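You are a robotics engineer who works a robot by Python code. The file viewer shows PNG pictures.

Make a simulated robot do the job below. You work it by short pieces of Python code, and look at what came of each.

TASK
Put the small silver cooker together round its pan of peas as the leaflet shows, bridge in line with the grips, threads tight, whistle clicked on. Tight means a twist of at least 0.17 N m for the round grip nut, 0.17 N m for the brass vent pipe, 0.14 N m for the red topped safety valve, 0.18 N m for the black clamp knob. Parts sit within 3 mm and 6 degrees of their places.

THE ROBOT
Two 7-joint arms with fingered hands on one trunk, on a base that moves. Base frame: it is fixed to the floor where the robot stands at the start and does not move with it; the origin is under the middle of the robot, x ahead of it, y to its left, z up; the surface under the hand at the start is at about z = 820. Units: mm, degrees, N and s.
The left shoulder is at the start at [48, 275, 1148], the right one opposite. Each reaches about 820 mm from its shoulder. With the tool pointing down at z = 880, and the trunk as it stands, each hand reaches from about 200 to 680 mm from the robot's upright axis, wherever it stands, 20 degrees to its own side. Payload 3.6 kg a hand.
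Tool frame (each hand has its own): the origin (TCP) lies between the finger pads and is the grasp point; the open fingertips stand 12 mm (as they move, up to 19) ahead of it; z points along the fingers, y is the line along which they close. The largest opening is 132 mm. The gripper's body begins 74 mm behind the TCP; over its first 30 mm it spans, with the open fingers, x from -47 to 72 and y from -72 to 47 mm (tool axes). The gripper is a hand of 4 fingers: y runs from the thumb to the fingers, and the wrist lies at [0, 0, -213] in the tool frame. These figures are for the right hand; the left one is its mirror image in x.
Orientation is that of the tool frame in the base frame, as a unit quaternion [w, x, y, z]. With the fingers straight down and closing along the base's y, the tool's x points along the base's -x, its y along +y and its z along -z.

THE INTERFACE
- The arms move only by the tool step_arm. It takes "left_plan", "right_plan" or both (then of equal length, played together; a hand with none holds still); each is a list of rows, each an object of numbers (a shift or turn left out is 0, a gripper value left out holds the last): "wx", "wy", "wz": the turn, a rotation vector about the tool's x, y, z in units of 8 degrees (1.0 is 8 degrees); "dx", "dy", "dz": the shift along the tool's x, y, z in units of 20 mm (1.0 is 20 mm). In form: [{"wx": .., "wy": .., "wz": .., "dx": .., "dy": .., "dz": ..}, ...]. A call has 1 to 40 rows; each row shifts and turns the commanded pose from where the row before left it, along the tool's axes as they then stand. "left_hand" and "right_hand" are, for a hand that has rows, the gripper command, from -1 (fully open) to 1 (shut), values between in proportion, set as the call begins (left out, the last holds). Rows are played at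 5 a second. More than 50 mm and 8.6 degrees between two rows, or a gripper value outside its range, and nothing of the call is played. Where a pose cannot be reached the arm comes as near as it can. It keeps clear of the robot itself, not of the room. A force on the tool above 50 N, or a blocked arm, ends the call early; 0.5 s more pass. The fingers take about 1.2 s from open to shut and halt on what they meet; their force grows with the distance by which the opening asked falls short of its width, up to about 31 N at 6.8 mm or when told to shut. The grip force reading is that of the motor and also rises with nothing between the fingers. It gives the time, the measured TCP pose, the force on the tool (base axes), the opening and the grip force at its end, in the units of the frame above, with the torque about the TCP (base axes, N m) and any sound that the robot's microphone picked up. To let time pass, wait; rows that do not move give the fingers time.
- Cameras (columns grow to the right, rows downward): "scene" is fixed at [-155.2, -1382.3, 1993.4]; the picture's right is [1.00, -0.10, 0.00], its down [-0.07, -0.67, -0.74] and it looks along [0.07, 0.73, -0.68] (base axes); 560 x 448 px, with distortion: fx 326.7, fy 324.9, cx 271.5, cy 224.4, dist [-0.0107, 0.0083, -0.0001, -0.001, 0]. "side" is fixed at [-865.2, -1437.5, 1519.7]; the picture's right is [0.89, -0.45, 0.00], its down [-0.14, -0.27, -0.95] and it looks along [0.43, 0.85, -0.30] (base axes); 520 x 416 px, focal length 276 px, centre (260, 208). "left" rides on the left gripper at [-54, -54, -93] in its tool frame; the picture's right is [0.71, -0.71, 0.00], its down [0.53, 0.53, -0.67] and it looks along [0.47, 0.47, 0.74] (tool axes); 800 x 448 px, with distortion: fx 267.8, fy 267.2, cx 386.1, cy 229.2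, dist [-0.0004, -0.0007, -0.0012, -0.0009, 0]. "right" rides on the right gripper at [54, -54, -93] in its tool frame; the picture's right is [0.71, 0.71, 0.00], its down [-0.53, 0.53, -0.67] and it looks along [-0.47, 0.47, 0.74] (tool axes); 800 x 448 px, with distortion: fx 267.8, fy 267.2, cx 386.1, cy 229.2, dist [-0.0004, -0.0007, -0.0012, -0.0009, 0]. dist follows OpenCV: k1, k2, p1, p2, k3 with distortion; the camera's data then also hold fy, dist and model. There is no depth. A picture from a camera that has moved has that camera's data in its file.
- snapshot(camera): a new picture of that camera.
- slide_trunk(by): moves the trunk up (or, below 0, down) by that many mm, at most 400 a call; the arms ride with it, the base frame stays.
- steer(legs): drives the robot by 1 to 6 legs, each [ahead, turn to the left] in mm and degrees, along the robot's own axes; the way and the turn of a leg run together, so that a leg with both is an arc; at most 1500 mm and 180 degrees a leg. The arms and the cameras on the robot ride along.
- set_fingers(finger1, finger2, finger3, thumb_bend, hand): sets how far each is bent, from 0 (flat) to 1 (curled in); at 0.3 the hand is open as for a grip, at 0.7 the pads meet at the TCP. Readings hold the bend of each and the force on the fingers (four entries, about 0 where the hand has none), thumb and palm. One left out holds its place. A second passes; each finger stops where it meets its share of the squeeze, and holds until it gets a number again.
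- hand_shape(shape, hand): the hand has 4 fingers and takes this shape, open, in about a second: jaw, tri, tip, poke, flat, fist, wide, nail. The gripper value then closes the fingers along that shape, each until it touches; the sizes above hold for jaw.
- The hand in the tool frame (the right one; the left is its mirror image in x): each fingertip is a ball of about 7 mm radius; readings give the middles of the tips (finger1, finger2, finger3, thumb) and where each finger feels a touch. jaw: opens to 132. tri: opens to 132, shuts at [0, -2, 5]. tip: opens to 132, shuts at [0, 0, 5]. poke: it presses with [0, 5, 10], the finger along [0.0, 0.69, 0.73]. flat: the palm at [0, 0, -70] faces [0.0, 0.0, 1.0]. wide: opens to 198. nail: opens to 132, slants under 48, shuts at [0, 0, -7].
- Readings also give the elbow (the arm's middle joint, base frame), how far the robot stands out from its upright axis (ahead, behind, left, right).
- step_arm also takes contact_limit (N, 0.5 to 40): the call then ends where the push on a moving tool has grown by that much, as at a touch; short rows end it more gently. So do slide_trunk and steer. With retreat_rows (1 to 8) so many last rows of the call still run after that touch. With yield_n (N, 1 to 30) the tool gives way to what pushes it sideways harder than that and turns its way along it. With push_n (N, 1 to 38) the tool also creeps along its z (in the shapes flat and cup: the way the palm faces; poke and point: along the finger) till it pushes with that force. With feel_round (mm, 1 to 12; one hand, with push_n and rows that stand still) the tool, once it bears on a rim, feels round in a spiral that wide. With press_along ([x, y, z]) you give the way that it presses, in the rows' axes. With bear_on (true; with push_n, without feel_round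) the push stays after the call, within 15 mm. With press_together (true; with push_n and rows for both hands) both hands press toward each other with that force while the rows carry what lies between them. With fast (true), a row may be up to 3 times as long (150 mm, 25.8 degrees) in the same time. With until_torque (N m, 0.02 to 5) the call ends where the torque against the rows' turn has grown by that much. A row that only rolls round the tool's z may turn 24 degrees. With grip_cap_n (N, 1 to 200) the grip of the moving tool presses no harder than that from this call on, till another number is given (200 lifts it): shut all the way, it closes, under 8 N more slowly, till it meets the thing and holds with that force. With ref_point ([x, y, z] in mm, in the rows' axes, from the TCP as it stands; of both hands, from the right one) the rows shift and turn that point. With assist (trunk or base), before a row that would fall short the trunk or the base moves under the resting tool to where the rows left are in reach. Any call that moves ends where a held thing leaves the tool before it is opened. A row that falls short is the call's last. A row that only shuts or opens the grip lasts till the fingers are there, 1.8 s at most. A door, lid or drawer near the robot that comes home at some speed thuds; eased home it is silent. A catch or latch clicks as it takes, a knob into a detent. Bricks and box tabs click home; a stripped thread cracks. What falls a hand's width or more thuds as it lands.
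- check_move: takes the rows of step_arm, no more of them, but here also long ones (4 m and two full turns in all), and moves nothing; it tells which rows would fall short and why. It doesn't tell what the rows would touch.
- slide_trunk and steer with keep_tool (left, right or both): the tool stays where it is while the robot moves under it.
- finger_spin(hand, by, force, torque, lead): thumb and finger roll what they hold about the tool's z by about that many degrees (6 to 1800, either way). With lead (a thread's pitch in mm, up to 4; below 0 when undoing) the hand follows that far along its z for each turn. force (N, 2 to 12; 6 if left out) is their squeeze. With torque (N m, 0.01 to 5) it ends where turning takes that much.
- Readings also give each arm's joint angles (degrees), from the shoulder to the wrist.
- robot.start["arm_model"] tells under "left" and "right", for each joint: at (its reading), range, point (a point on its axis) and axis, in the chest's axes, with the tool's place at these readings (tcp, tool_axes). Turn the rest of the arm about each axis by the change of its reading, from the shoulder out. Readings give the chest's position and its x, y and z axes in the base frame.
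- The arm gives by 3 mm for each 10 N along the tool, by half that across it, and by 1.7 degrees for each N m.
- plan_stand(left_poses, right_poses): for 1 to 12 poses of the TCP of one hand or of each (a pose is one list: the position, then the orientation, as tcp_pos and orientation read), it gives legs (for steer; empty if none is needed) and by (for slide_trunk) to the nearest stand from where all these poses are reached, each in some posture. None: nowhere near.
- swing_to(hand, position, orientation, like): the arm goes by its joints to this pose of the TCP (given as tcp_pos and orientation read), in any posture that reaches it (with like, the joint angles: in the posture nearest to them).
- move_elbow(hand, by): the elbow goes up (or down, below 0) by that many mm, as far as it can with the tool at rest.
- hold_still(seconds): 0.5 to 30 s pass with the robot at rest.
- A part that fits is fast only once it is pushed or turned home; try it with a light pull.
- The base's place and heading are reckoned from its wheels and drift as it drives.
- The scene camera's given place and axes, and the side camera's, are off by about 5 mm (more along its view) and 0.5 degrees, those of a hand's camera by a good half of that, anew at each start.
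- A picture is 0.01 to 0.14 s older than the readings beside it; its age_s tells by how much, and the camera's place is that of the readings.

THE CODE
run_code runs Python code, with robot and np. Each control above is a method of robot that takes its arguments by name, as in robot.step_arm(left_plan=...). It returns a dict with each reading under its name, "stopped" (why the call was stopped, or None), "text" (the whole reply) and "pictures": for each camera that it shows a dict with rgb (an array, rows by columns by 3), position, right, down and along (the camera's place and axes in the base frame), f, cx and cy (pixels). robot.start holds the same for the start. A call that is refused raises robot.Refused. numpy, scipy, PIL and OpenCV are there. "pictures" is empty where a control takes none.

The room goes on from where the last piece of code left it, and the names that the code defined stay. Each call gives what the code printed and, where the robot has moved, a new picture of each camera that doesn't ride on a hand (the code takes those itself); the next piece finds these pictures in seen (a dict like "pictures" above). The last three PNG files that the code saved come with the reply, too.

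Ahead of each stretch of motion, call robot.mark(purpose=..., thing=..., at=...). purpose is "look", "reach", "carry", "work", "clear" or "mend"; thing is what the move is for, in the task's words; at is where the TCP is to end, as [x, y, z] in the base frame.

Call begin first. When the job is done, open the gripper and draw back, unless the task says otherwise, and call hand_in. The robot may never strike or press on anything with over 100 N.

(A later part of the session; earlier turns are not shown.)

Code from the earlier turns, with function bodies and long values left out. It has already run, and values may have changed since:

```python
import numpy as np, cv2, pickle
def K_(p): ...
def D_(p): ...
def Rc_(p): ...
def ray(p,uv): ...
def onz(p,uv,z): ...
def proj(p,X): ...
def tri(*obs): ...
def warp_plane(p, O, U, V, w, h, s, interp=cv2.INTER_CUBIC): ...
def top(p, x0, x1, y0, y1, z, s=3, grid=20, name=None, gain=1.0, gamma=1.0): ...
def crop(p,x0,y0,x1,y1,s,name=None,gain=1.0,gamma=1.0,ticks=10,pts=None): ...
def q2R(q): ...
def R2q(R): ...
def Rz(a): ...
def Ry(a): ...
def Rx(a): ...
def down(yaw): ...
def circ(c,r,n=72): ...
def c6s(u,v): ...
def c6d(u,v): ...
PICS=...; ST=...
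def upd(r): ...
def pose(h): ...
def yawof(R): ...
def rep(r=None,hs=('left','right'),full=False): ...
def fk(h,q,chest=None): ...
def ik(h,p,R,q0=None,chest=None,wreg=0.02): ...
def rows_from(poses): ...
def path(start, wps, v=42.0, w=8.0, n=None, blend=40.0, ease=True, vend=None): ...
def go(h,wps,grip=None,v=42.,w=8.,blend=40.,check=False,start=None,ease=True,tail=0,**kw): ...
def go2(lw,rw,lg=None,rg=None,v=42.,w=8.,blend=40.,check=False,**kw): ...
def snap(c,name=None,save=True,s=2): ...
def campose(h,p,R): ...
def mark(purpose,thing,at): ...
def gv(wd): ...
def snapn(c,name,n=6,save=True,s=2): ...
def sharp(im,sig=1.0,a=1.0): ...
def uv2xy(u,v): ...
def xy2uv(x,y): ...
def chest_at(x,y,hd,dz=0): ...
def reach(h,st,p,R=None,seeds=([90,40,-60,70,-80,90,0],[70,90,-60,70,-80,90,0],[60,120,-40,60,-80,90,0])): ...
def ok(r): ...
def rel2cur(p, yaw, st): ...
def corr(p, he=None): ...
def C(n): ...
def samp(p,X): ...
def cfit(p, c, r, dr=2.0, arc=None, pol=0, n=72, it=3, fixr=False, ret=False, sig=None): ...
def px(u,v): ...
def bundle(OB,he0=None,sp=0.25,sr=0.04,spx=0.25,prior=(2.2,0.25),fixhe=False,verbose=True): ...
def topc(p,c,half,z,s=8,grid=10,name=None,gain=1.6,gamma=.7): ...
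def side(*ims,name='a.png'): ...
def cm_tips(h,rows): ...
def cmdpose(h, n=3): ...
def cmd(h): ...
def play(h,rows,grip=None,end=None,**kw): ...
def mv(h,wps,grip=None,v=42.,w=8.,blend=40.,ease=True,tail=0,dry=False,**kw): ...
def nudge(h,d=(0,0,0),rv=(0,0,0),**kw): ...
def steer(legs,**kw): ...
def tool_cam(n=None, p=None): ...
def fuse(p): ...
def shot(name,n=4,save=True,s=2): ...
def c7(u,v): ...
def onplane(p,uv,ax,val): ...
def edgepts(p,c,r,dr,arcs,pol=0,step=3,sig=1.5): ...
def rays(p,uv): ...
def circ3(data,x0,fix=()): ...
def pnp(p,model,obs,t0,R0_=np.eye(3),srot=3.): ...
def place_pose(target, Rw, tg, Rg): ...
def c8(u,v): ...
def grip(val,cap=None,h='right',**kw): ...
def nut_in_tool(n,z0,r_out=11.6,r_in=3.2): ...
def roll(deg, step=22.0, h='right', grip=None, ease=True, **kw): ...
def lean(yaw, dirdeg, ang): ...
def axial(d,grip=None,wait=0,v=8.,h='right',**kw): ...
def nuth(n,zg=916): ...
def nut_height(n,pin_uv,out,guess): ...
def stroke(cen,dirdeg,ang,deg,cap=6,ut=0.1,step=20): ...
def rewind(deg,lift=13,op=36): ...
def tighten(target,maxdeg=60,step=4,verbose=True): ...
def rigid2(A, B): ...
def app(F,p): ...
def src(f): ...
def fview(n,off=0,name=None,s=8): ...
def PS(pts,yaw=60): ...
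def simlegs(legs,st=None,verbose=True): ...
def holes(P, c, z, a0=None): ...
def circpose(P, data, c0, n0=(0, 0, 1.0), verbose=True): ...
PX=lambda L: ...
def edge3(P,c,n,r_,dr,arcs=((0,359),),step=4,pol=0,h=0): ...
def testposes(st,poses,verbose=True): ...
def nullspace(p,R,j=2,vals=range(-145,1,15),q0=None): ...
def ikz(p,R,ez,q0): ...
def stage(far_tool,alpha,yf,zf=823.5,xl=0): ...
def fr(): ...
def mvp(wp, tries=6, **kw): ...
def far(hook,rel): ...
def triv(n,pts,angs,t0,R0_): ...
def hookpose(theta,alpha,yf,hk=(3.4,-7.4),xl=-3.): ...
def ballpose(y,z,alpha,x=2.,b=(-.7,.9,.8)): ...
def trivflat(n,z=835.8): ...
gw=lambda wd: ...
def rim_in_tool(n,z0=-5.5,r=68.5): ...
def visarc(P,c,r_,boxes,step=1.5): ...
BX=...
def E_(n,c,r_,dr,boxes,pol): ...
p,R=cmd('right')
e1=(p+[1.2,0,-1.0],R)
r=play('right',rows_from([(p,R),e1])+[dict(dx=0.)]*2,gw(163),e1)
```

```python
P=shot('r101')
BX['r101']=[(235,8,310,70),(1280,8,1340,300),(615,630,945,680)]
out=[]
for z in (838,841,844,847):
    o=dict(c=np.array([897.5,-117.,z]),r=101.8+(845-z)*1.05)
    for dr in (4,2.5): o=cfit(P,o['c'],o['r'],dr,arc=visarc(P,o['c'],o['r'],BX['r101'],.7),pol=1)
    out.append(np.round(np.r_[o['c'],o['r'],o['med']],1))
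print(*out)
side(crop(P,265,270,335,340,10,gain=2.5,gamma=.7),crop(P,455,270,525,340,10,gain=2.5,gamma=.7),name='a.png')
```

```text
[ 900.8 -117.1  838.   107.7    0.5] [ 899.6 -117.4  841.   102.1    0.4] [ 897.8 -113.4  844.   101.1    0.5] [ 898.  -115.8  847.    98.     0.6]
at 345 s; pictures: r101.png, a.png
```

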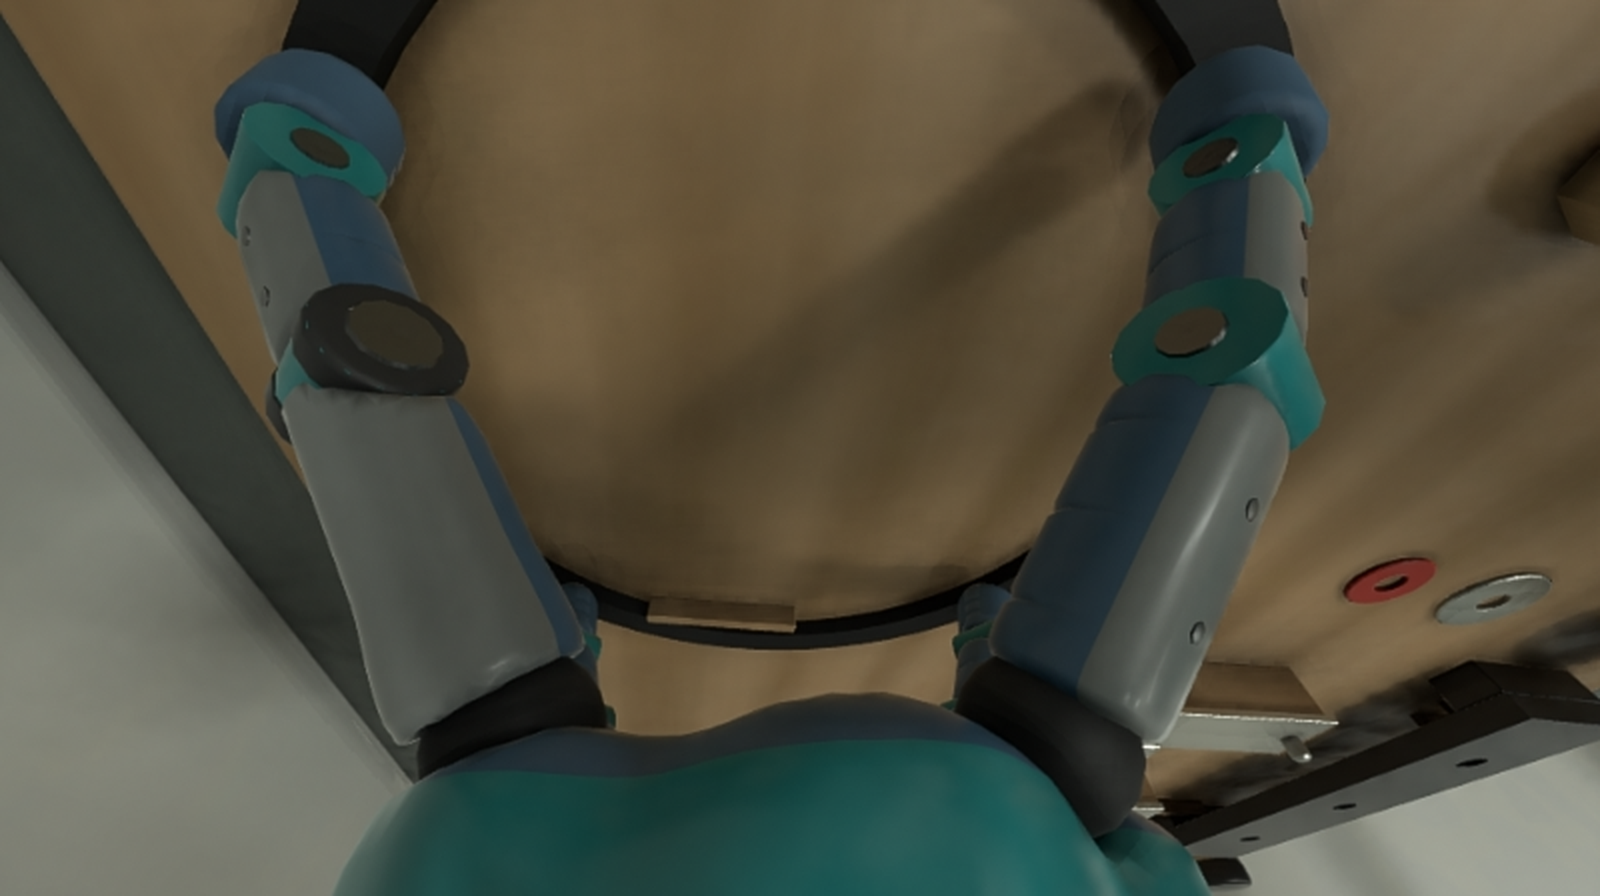

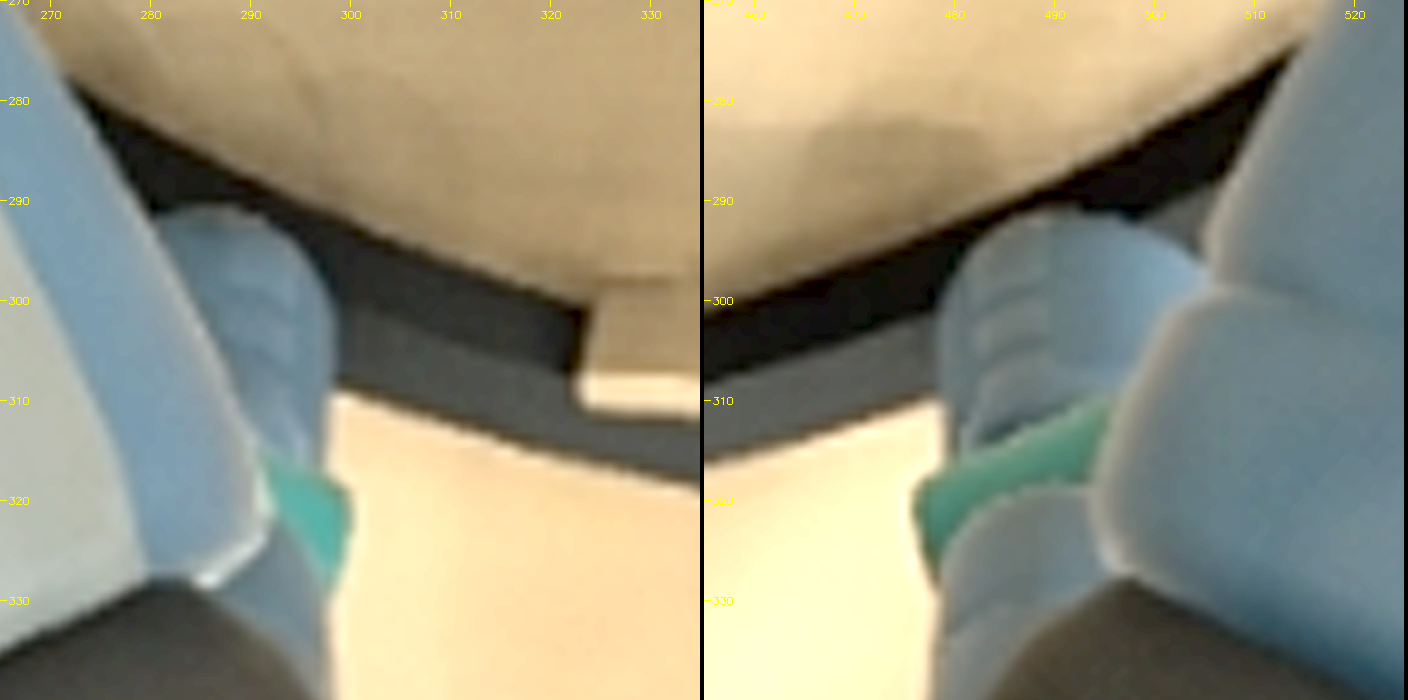

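```python
P=C('r101')
outer=PX([(297,5),(284,45),(1281,5),(1293,45),(600,620),(680,641),(770,650),(860,642),(950,622)])
inner_top=PX([(414,5),(375,55),(1156,5),(1190,55),(620,609),(810,635),(880,627),(950,609)])
inner_bot=PX([(437,3),(395,70),(560,568),(620,592),(810,618),(880,610),(960,588),(1020,555)])
for z in (834,836,838,841):
    print(z,circ3([(P,np.array(outer))],[898,-117,z,102],fix=(2,)),circ3([(P,np.array(inner_top))],[898,-117,z,92],fix=(2,)))
print(circ3([(P,np.array(inner_bot))],[898,-117,830.9,92],fix=(2,)))
# rail corners
for uv,z in (((650,597),831),((795,605),831),((647,621),837),((797,632),837)): print(onz(P,px(*uv),z))
crop(PICS['r81'],220,80,450,320,4.5,'a.png',gain=1.8,gamma=.7)
```

```text
834 (array([ 896.54, -114.69,  834.  ,  105.45]), 0.09324456912119672) (array([ 896.8 , -114.3 ,  834.  ,   95.03]), 0.2905133660227932)
836 (array([ 896.66, -116.29,  836.  ,  103.36]), 0.09356043120605761) (array([ 896.91, -115.9 ,  836.  ,   93.15]), 0.2884848685126684)
838 (array([ 896.78, -117.9 ,  838.  ,  101.27]), 0.0939226240721922) (array([ 897.02, -117.51,  838.  ,   91.28]), 0.2865199746241487)
841 (array([ 896.96, -120.3 ,  841.  ,   98.13]), 0.0945560664209637) (array([ 897.18, -119.91,  841.  ,   88.46]), 0.28368605281163894)
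(array([ 896.63, -116.75,  830.9 ,   92.18]), 0.05957648970620966)
[936.77 -37.08 831.  ]
[887.21 -34.98 831.  ]
[937.27 -31.83 837.  ]
[886.1  -27.64 837.  ]
at 345 s; pictures: a.png
```

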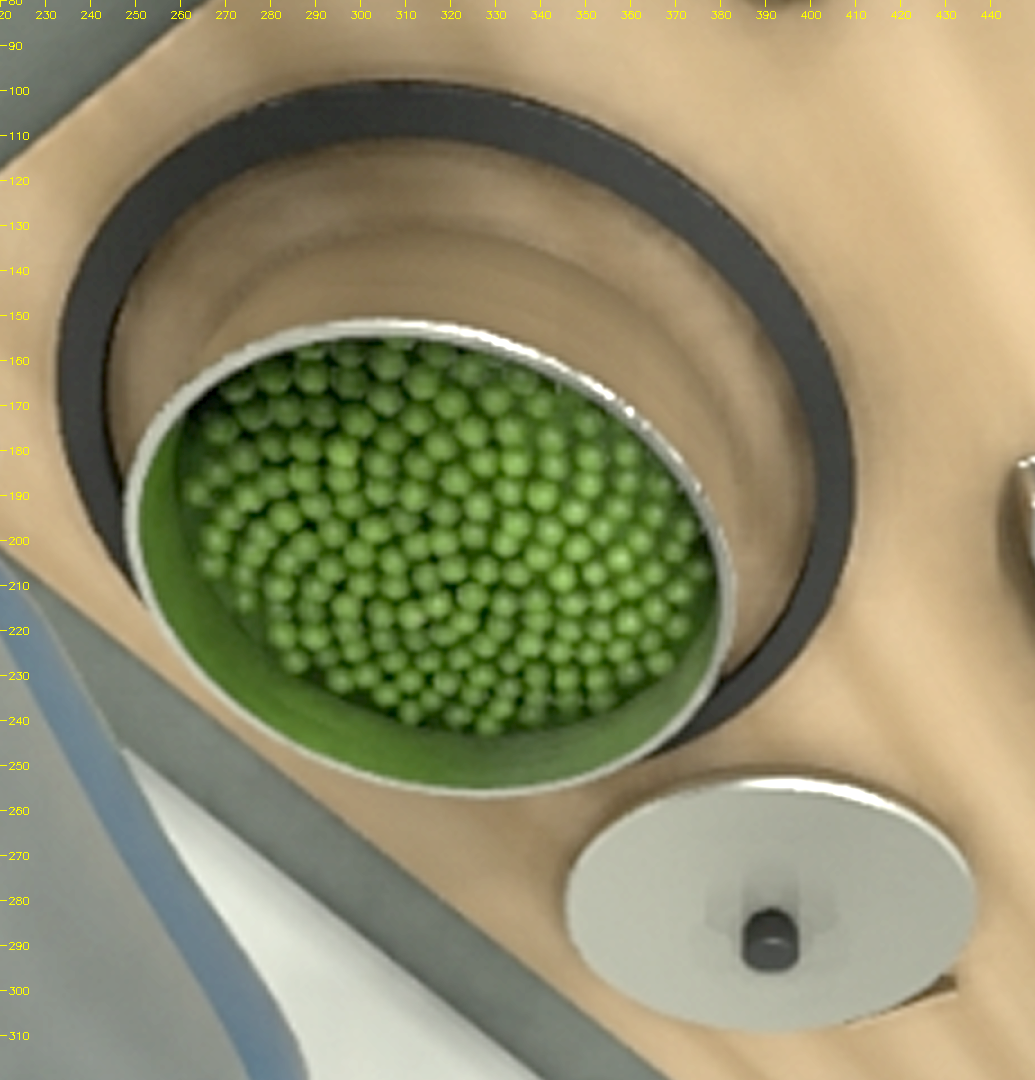

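```python
mark('mend','gasket',[896.7,-116.8,835])
p,R=cmd('right'); d=np.array([896.7,-116.8,0])-PICS['r101']['tp'][0]*[1,1,0]; q0=p*[1,1,0]+d*.8; print(p,q0)
r=play('right',[dict(dx=0.)]*2,gw(153),(p,R))
r=mv('right',[(q0+[0,0,836.3],R)],v=2,ease=False,contact_limit=3); rep(r,'right'); print(ST['right_fingertips'])
mark('work','gasket',[896.7,-116.8,835])
p,R=cmd('right'); e1=(p+[0,0,-1.6],R)
r=play('right',rows_from([(p,R),(p+[0,0,-.8],R),e1])+[dict(dx=0.)]*2,gw(163),e1); rep(r,'right'); print(ST['right_fingertips'])
```

```text
[ 897.8 -117.6  840.5] [ 896.76 -117.11    0.  ]
   -> off target by [ 0.84 -0.29  1.3 ] [-0.16 -0.2   0.05]
stopped: None t 346.8
right p [ 897.6 -117.4  837.6] yaw 48.1 z [0.003, -0.003, -1.0] F [0.7, -0.9, -1.2] T [-0.02, 0.02, 0.03] w 153.5 g 0.0 wide ff [0.0, 0.0, 0.0, 0.2, 0.1, 0.1] q [60.4, 58.7, -50.3, 42.9, -101.2, 85.8, 73.5]
   right joints allow a turn about the tool's z of : [100.0, -240.0]
[[82.8, 0.3, -0.2], [0.3, 83.1, -1.9], [-82.8, -1.2, -1.0], [-0.2, -83.0, -1.9]]
stopped: None t 348.3
right p [ 896.5 -117.1  834.6] yaw 48.1 z [0.002, -0.004, -1.0] F [2.0, 1.8, 2.0] T [-0.04, 0.17, 0.02] w 158.9 g 0.1 wide ff [3.0, 3.6, 1.7, 0.1, 2.5, 0.1] q [60.4, 58.5, -50.3, 42.7, -101.2, 85.7, 73.4]
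   left_mean force : [0.2, -0.11, -0.05]
   right_mean force : [1.5, 0.61, 2.2]
   right_touch : [[92.9, -3.9, 0.4], [3.6, 92.9, 0.9], [-93.0, 4.2, 0.1], [-4.0, -93.6, 1.0]]
   right joints allow a turn about the tool's z of : [100.0, -240.0]
[[86.3, 0.6, -3.1], [0.3, 86.0, -3.4], [-86.9, 0.2, -4.2], [0.2, -87.1, -4.2]]
at 348 s; pictures: scene, side
```

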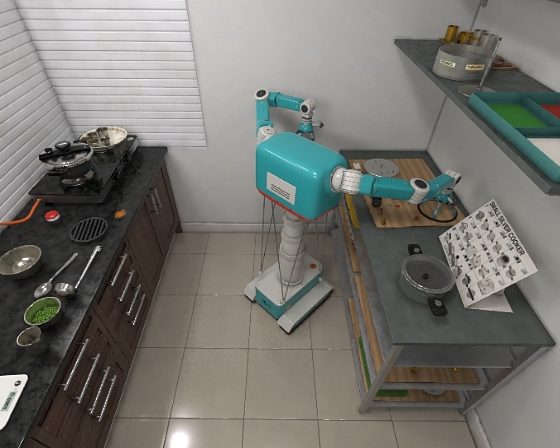

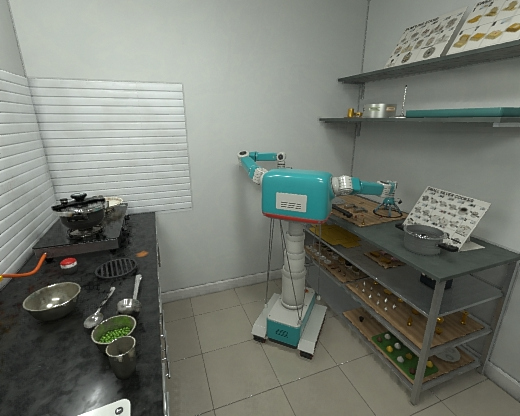

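```python
mark('carry','gasket',[574,-594,930])
r=nudge('right',(0,0,14),v=3,ease=False,tail=2); rep(r,'right'); fr()
P=shot('r102')
```

```text
-> off target by [ 0.54  1.31 -0.6 ] [ 0.   -0.    0.16]
stopped: None t 350.1
right p [ 897.3 -115.8  848.1] yaw 48.2 z [0.0, 0.0, -1.0] F [1.0, 4.3, -0.9] T [0.09, 0.11, 0.04] w 162.3 g 0.1 wide ff [4.9, 0.0, 0.0, 0.0, 3.1, 0.0] q [61.3, 59.3, -50.2, 43.6, -100.8, 87.1, 73.7]
   left_mean force : [0.15, 0.0, 0.01]
   right_mean force : [1.18, 3.73, -1.08]
   right_touch : [[93.4, -4.1, 0.4], None, None, [-4.2, -94.4, -1.6]]
   right joints allow a turn about the tool's z of : [100.0, -240.0]
   tips [[86.1, -0.2, -2.8], [-0.1, 87.9, -5.1], [-88.2, -0.1, -4.4], [0.3, -88.3, -5.3]] [0.16, 0.15, 0.15, 0.09] 
   touch [[93.4, -4.1, 0.4], None, None, [-4.2, -94.4, -1.6]]
at 350 s; pictures: scene, side, r102.png
```

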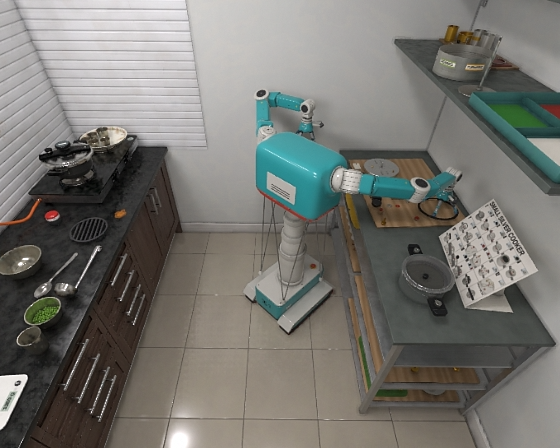

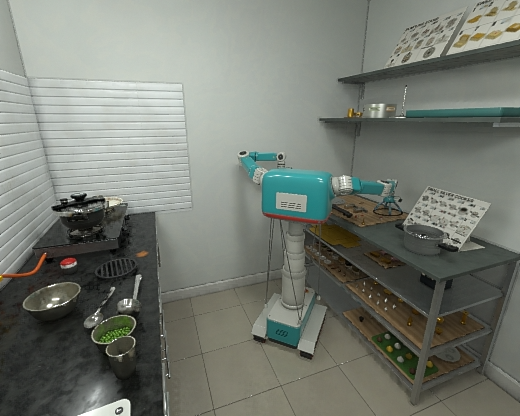

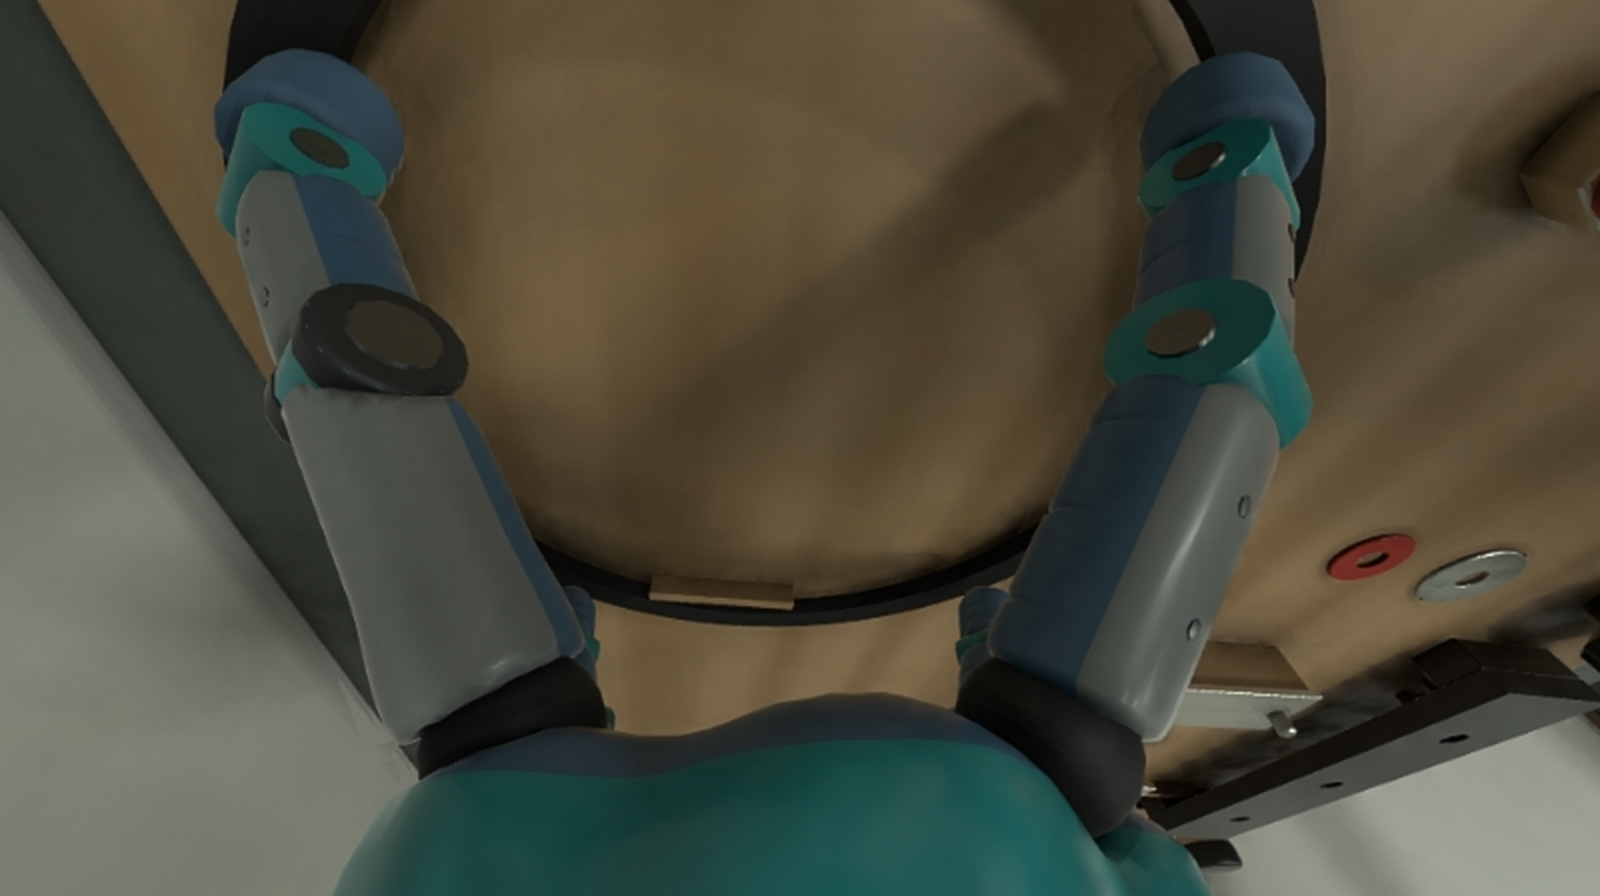

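```python
mark('mend','gasket',[898.7,-112.8,835])
p,R=cmd('right'); q0=np.array([898.4,-113.2,0])
r=mv('right',[(q0+[0,0,842.5],R)],v=3,ease=False); rep(r,'right')
r=play('right',[dict(dx=0.)]*2,gw(152),cmd('right'))
r=mv('right',[(q0+[0,0,836.0],R)],v=2.2,ease=False,contact_limit=3); rep(r,'right'); print(ST['right_fingertips'])
P=shot('r103')
```

```text
-> off target by [0.4 1.  1.2] [-0.06 -0.15  0.01]
stopped: None t 351.2
right p [ 898.8 -112.2  843.7] yaw 48.0 z [0.003, -0.001, -1.0] F [1.5, 2.3, -0.2] T [0.08, -0.02, -0.04] w 163.6 g 0.1 wide ff [2.7, 0.0, 0.0, 0.1, 0.0, 0.1] q [61.3, 58.4, -50.5, 42.6, -101.2, 86.3, 73.8]
   right_touch : [[97.4, -4.2, -3.6], None, None, None]
   right joints allow a turn about the tool's z of : [100.0, -240.0]
   -> off target by [-1.2 -1.8  0.3] [-0.16 -0.2  -0.1 ]
stopped: None t 353.2
right p [ 897.2 -115.   836.3] yaw 47.9 z [0.003, -0.003, -1.0] F [-0.1, 0.3, -0.6] T [-0.01, 0.01, -0.02] w 152.8 g 0.0 wide ff [0.0, 0.0, 0.0, 0.1, 0.0, 0.0] q [60.9, 58.0, -50.6, 41.9, -101.3, 85.7, 73.3]
   right joints allow a turn about the tool's z of : [100.0, -240.0]
[[83.4, -0.4, -1.2], [-0.4, 81.8, -0.7], [-82.6, 0.0, -1.1], [0.4, -82.1, -0.7]]
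at 353 s; pictures: scene, side, r103.png
```

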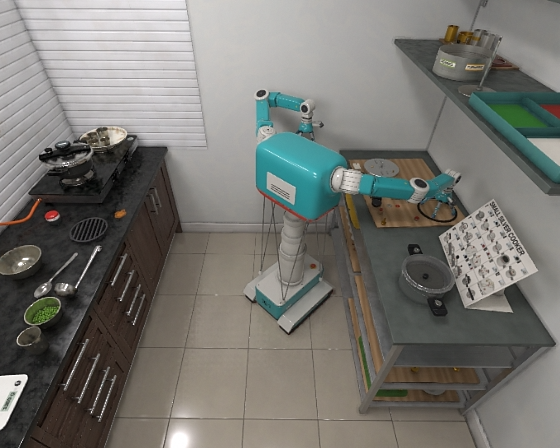

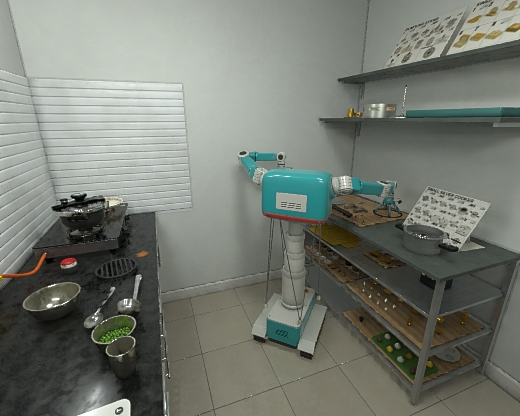

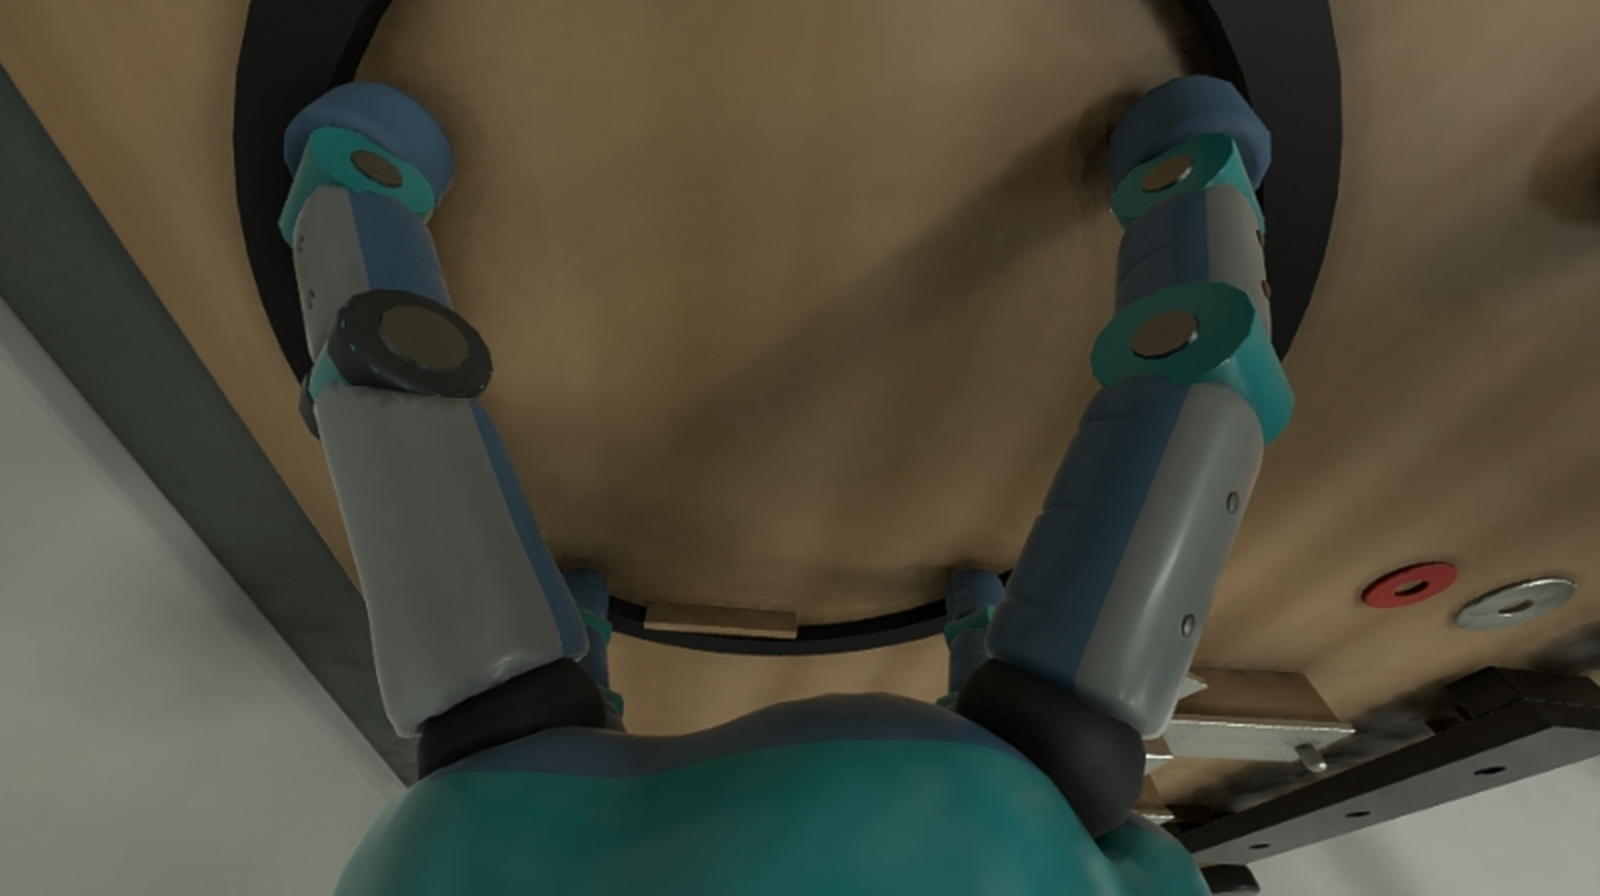

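```python
P=C('r103')
outer=PX([(248,5),(235,90),(234,160),(245,250),(280,340),(1331,5),(1341,90),(1338,200),(1312,300),(1290,350),(615,632),(700,651),(780,656),(860,650),(940,634)])
inner_top=PX([(372,3),(340,65),(1217,3),(1245,65),(810,641),(880,635),(940,621),(620,619)])
c,n=circpose(P,[(102.3,0,outer),(92.2,0,inner_top)],[897,-117,838])
for a in range(0,360,45):
    v=np.array([np.cos(np.radians(a)),np.sin(np.radians(a)),0])*97; print(a,round(c[2]-(n[:2]@v[:2])/n[2],1),end='; ')
print(PICS['r103']['tp'][0])
side(top(C('r81'),780,1010,-235,-5,833,s=3.5,grid=20,gain=1.9,gamma=.9),top(C('r94'),780,1010,-235,-5,833,s=3.5,grid=20,gain=1.9,gamma=.9),name='a.png')
side(top(C('r67'),780,1010,-235,-5,833,s=3.5,grid=20,gain=1.9,gamma=.9),top(C('r91'),780,1010,-235,-5,833,s=3.5,grid=20,gain=1.9,gamma=.9),name='b.png')
```

```text
c [ 895.61 -116.77  836.66] n [-0.  0.  1.] tilt 0.4 toward 138 res 2.15
0 837.1; 45 836.7; 90 836.2; 135 836.0; 180 836.2; 225 836.6; 270 837.1; 315 837.3; [ 897.33 -114.22  835.75]
at 353 s; pictures: a.png, b.png
```

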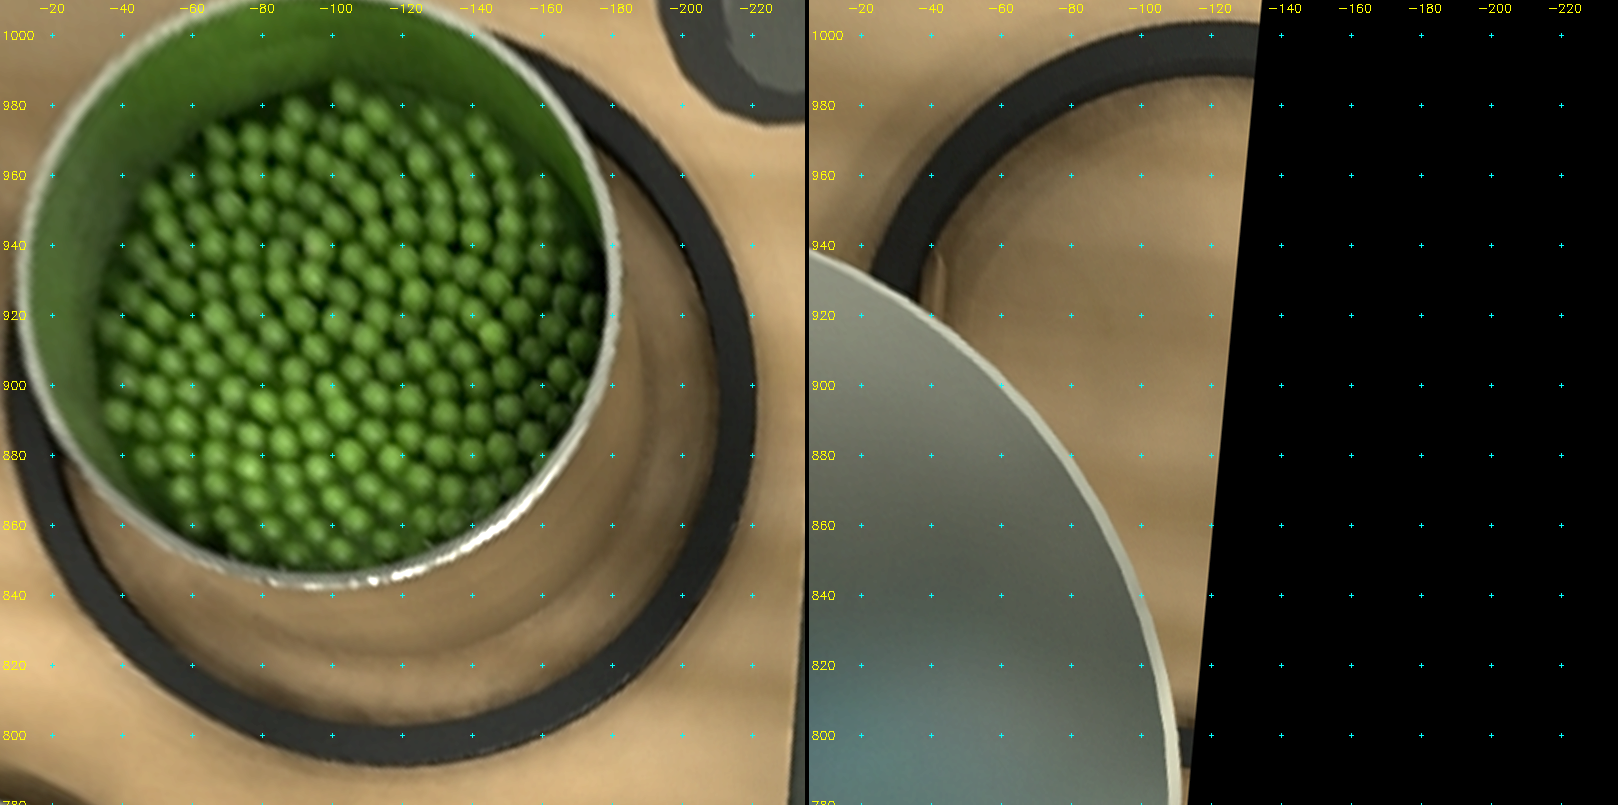

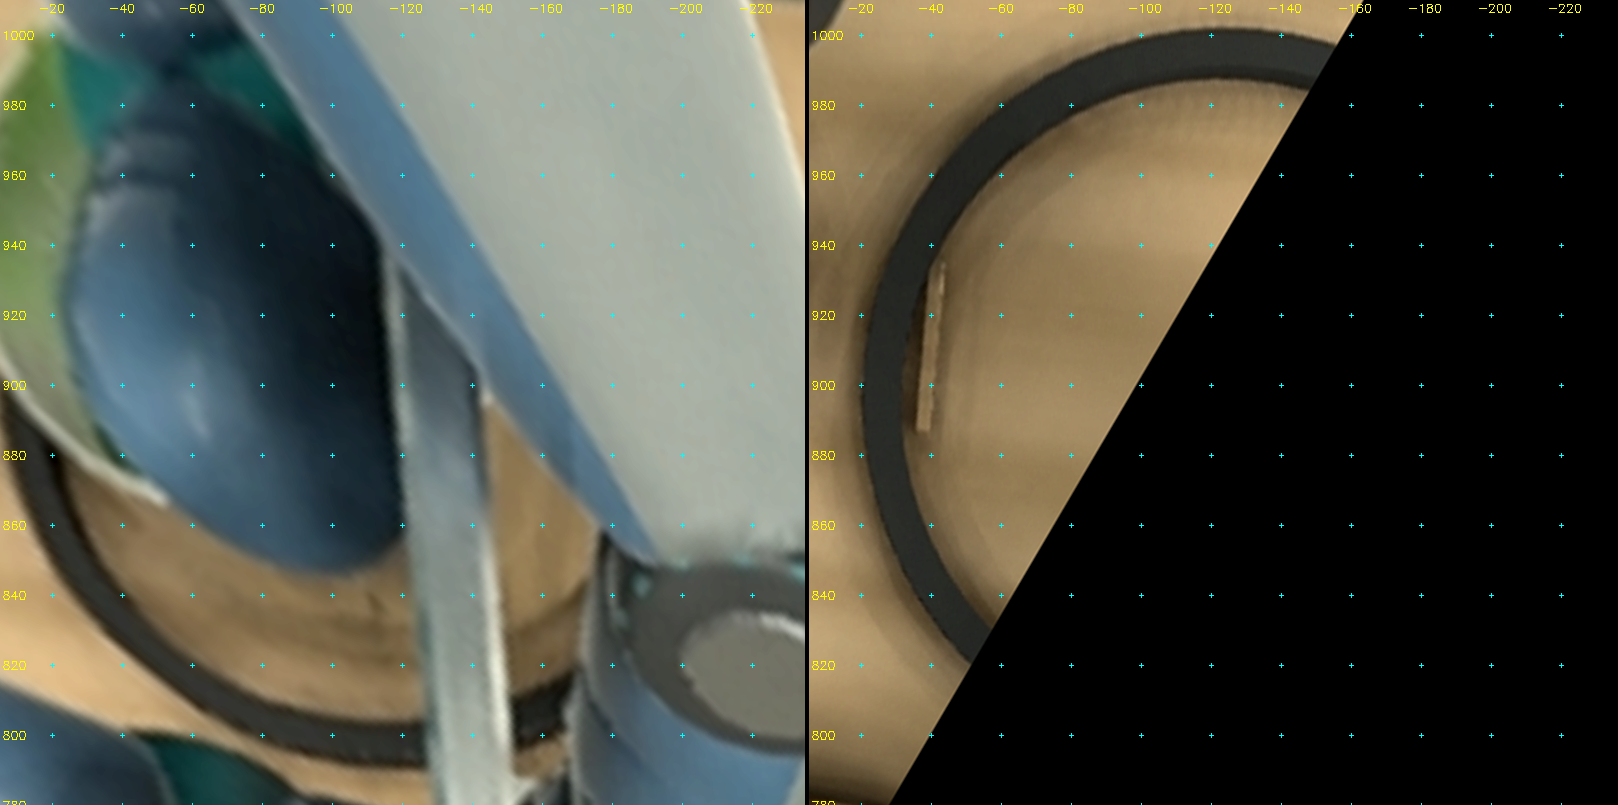

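```python
mark('work','gasket',[900,-111,834])
p,R=cmd('right'); e1=(np.array([900.2,-110.5,834.0]),R)
r=play('right',rows_from([(p,R),((p+e1[0])/2,R),e1])+[dict(dx=0.)]*2,gw(164),e1); rep(r,'right'); print(ST['right_fingertips'])
```

```text
stopped: None t 354.5
right p [ 899.7 -111.9  835. ] yaw 47.9 z [-0.0, -0.004, -1.0] F [-0.3, -0.7, 1.4] T [0.07, 0.1, 0.04] w 162.8 g 0.1 wide ff [2.5, 3.0, 4.0, 0.0, 1.5, 0.1] q [61.6, 57.0, -50.8, 40.0, -101.5, 85.5, 72.5]
   left_mean force : [-0.25, -0.08, 0.07]
   right_mean force : [-0.74, -1.28, 1.37]
   right_touch : [[93.8, -3.6, 0.3], [3.5, 93.4, 0.3], [-93.4, 4.2, 0.1], [-4.0, -93.5, -0.1]]
   right joints allow a turn about the tool's z of : [100.0, -240.0]
[[86.5, -0.2, -4.2], [0.3, 86.0, -3.4], [-86.2, 0.1, -4.1], [0.0, -87.2, -4.1]]
at 354 s; pictures: scene, side
```

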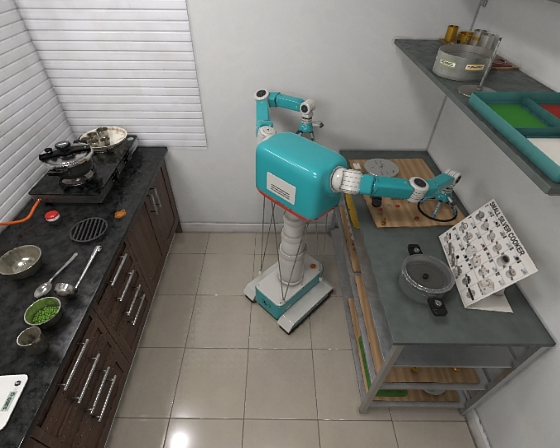

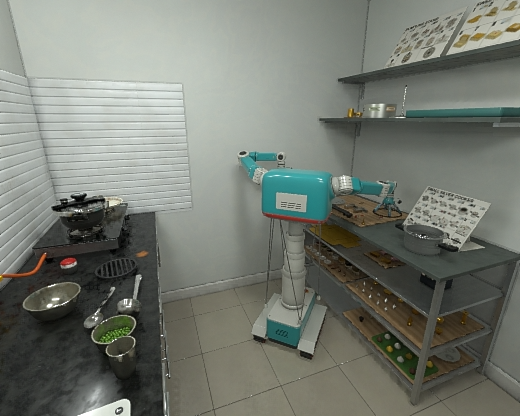

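```python
mark('carry','gasket',[574,-594,930])
r=nudge('right',(0,0,14),v=3,ease=False,tail=2); rep(r,'right'); fr()
P=shot('r104')
```

```text
-> off target by [-0.2 -0.6  0.1] [-0.16 -0.2  -0.1 ]
stopped: None t 356.4
right p [ 900.  -111.1  848.1] yaw 47.9 z [0.003, -0.003, -1.0] F [-0.2, 0.0, -0.8] T [-0.02, 0.01, -0.01] w 163.3 g 0.1 wide ff [4.5, 8.1, 7.5, 0.1, 7.1, 0.0] q [62.5, 58.0, -50.8, 41.3, -101.3, 86.9, 73.2]
   left_mean force : [0.07, -0.14, 0.03]
   right_mean force : [0.03, 0.29, -0.37]
   right_touch : [[93.2, -3.8, 0.1], [4.1, 92.3, 0.1], [-92.8, 4.4, 0.0], [-3.8, -92.9, -0.1]]
   right joints allow a turn about the tool's z of : [100.0, -240.0]
   tips [[86.5, -0.2, -4.2], [-0.4, 86.9, -3.7], [-86.2, 0.1, -4.1], [0.3, -87.2, -5.0]] [0.16, 0.17, 0.17, 0.11] 
   touch [[93.2, -3.8, 0.1], [4.1, 92.3, 0.1], [-92.8, 4.4, 0.0], [-3.8, -92.9, -0.1]]
at 356 s; pictures: scene, side, r104.png
```

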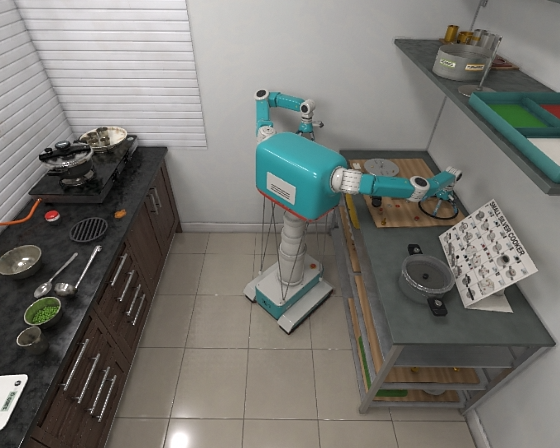

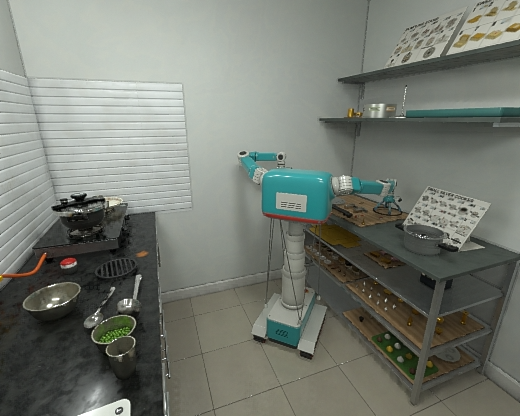

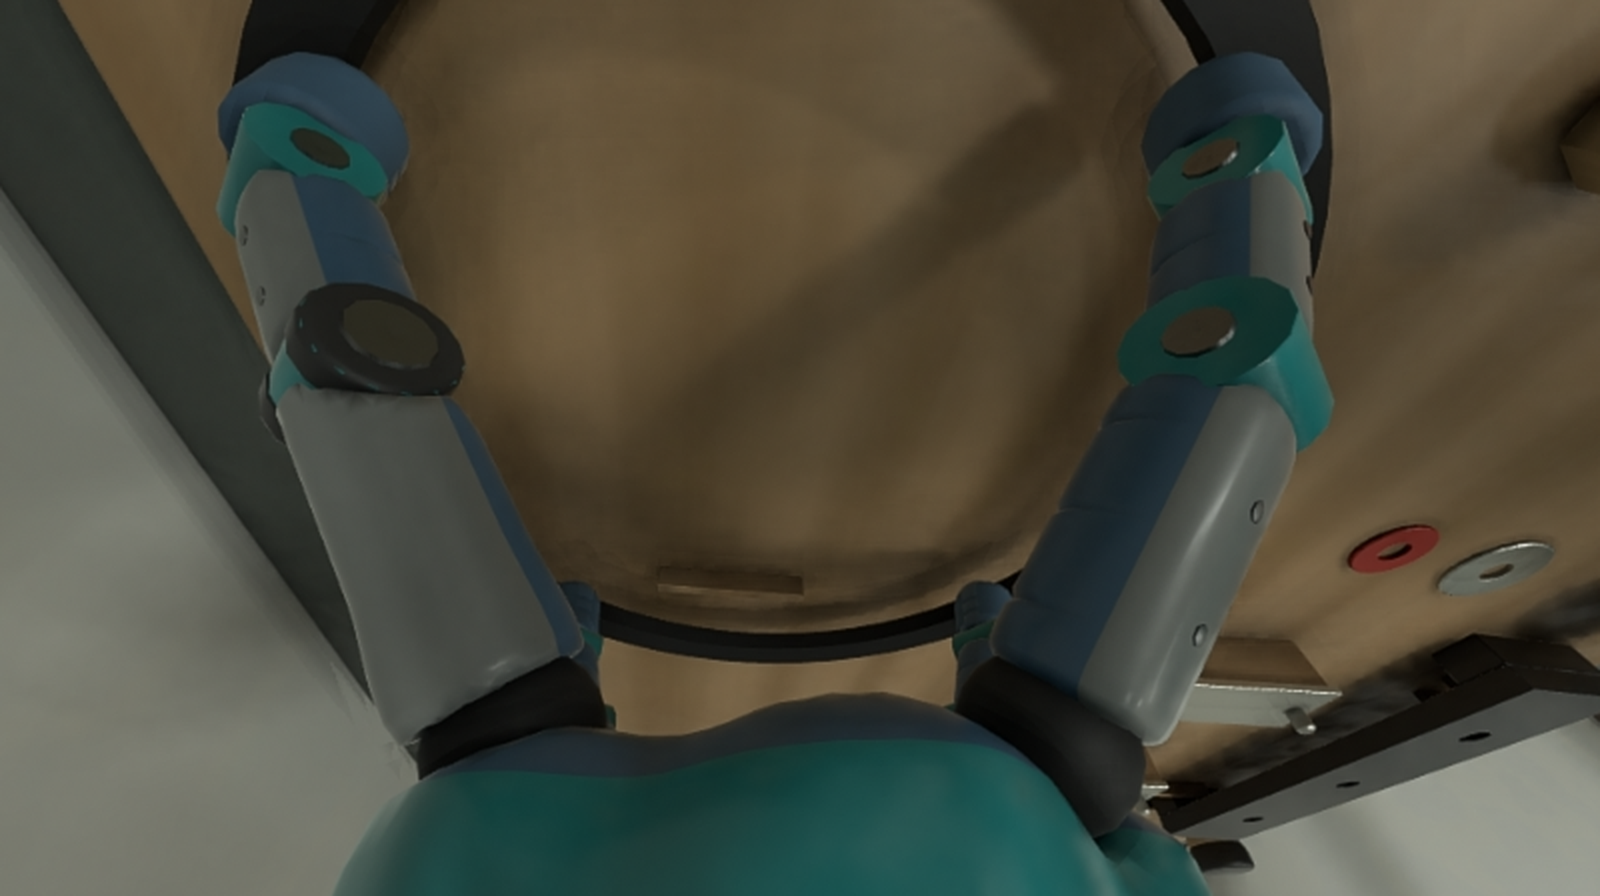

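```python
import inspect
print(ST['robot x, y, heading'], pose('right')[0], yawof(pose('right')[1]), cmd('right')[0])
print([k for k in ST.keys()])
print(ST['right_joints'] if 'right_joints' in ST else [ (k,v) for k,v in ST.items() if 'joint' in k])
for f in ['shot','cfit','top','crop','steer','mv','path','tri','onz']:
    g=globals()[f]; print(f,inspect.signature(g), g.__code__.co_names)
P=shot('r105')
print(type(P),P.keys())
```

```text
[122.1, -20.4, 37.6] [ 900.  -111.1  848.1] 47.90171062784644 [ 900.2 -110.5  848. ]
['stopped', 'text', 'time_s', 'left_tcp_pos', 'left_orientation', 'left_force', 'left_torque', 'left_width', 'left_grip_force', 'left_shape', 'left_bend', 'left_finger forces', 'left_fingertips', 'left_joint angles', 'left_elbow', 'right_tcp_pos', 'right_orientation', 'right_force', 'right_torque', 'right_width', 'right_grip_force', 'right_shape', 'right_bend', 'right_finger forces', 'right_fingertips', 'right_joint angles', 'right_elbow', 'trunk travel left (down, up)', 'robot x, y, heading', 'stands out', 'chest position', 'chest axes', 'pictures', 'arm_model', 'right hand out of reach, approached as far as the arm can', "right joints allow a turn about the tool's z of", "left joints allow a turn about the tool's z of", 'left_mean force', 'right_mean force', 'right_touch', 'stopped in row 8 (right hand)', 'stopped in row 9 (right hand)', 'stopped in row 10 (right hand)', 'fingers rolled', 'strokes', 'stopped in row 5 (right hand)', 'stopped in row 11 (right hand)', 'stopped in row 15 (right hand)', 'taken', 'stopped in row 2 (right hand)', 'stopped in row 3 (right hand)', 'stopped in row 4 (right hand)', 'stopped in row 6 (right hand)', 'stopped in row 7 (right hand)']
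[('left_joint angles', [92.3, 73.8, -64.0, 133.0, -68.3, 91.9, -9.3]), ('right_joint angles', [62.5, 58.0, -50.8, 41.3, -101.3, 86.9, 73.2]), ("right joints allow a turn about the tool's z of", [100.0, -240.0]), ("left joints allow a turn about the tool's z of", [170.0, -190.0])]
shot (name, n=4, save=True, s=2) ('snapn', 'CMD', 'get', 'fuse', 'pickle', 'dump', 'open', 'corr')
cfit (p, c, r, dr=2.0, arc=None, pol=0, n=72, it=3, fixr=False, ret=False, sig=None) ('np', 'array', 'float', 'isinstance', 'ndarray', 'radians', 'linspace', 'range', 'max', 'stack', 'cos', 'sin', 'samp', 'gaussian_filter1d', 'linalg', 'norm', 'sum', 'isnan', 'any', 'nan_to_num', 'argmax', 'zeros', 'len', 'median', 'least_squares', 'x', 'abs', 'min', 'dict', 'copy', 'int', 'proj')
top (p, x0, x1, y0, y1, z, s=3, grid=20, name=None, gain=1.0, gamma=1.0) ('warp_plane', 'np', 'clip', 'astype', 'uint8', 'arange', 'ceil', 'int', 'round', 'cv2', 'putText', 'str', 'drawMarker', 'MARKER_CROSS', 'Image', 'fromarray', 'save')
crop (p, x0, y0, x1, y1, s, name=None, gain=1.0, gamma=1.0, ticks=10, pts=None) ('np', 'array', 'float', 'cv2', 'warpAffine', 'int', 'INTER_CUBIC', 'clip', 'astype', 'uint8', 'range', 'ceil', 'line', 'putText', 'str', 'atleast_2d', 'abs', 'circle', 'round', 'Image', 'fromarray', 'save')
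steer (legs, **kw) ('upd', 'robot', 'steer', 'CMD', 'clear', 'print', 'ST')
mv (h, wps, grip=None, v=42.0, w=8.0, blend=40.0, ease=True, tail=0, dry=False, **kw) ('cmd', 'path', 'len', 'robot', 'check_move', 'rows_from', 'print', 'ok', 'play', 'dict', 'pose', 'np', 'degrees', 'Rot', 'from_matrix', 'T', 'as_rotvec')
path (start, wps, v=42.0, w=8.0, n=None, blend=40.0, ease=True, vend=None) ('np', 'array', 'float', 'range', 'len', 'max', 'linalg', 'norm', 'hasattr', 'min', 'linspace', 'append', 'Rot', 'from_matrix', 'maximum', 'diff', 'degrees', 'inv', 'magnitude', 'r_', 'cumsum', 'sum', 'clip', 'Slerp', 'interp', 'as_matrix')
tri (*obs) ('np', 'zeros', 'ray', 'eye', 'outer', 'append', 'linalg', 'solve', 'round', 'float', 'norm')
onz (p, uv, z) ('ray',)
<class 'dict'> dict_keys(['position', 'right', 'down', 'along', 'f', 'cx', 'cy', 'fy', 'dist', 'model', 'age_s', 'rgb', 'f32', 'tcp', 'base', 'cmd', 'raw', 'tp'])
at 356 s; pictures: r105.png
```

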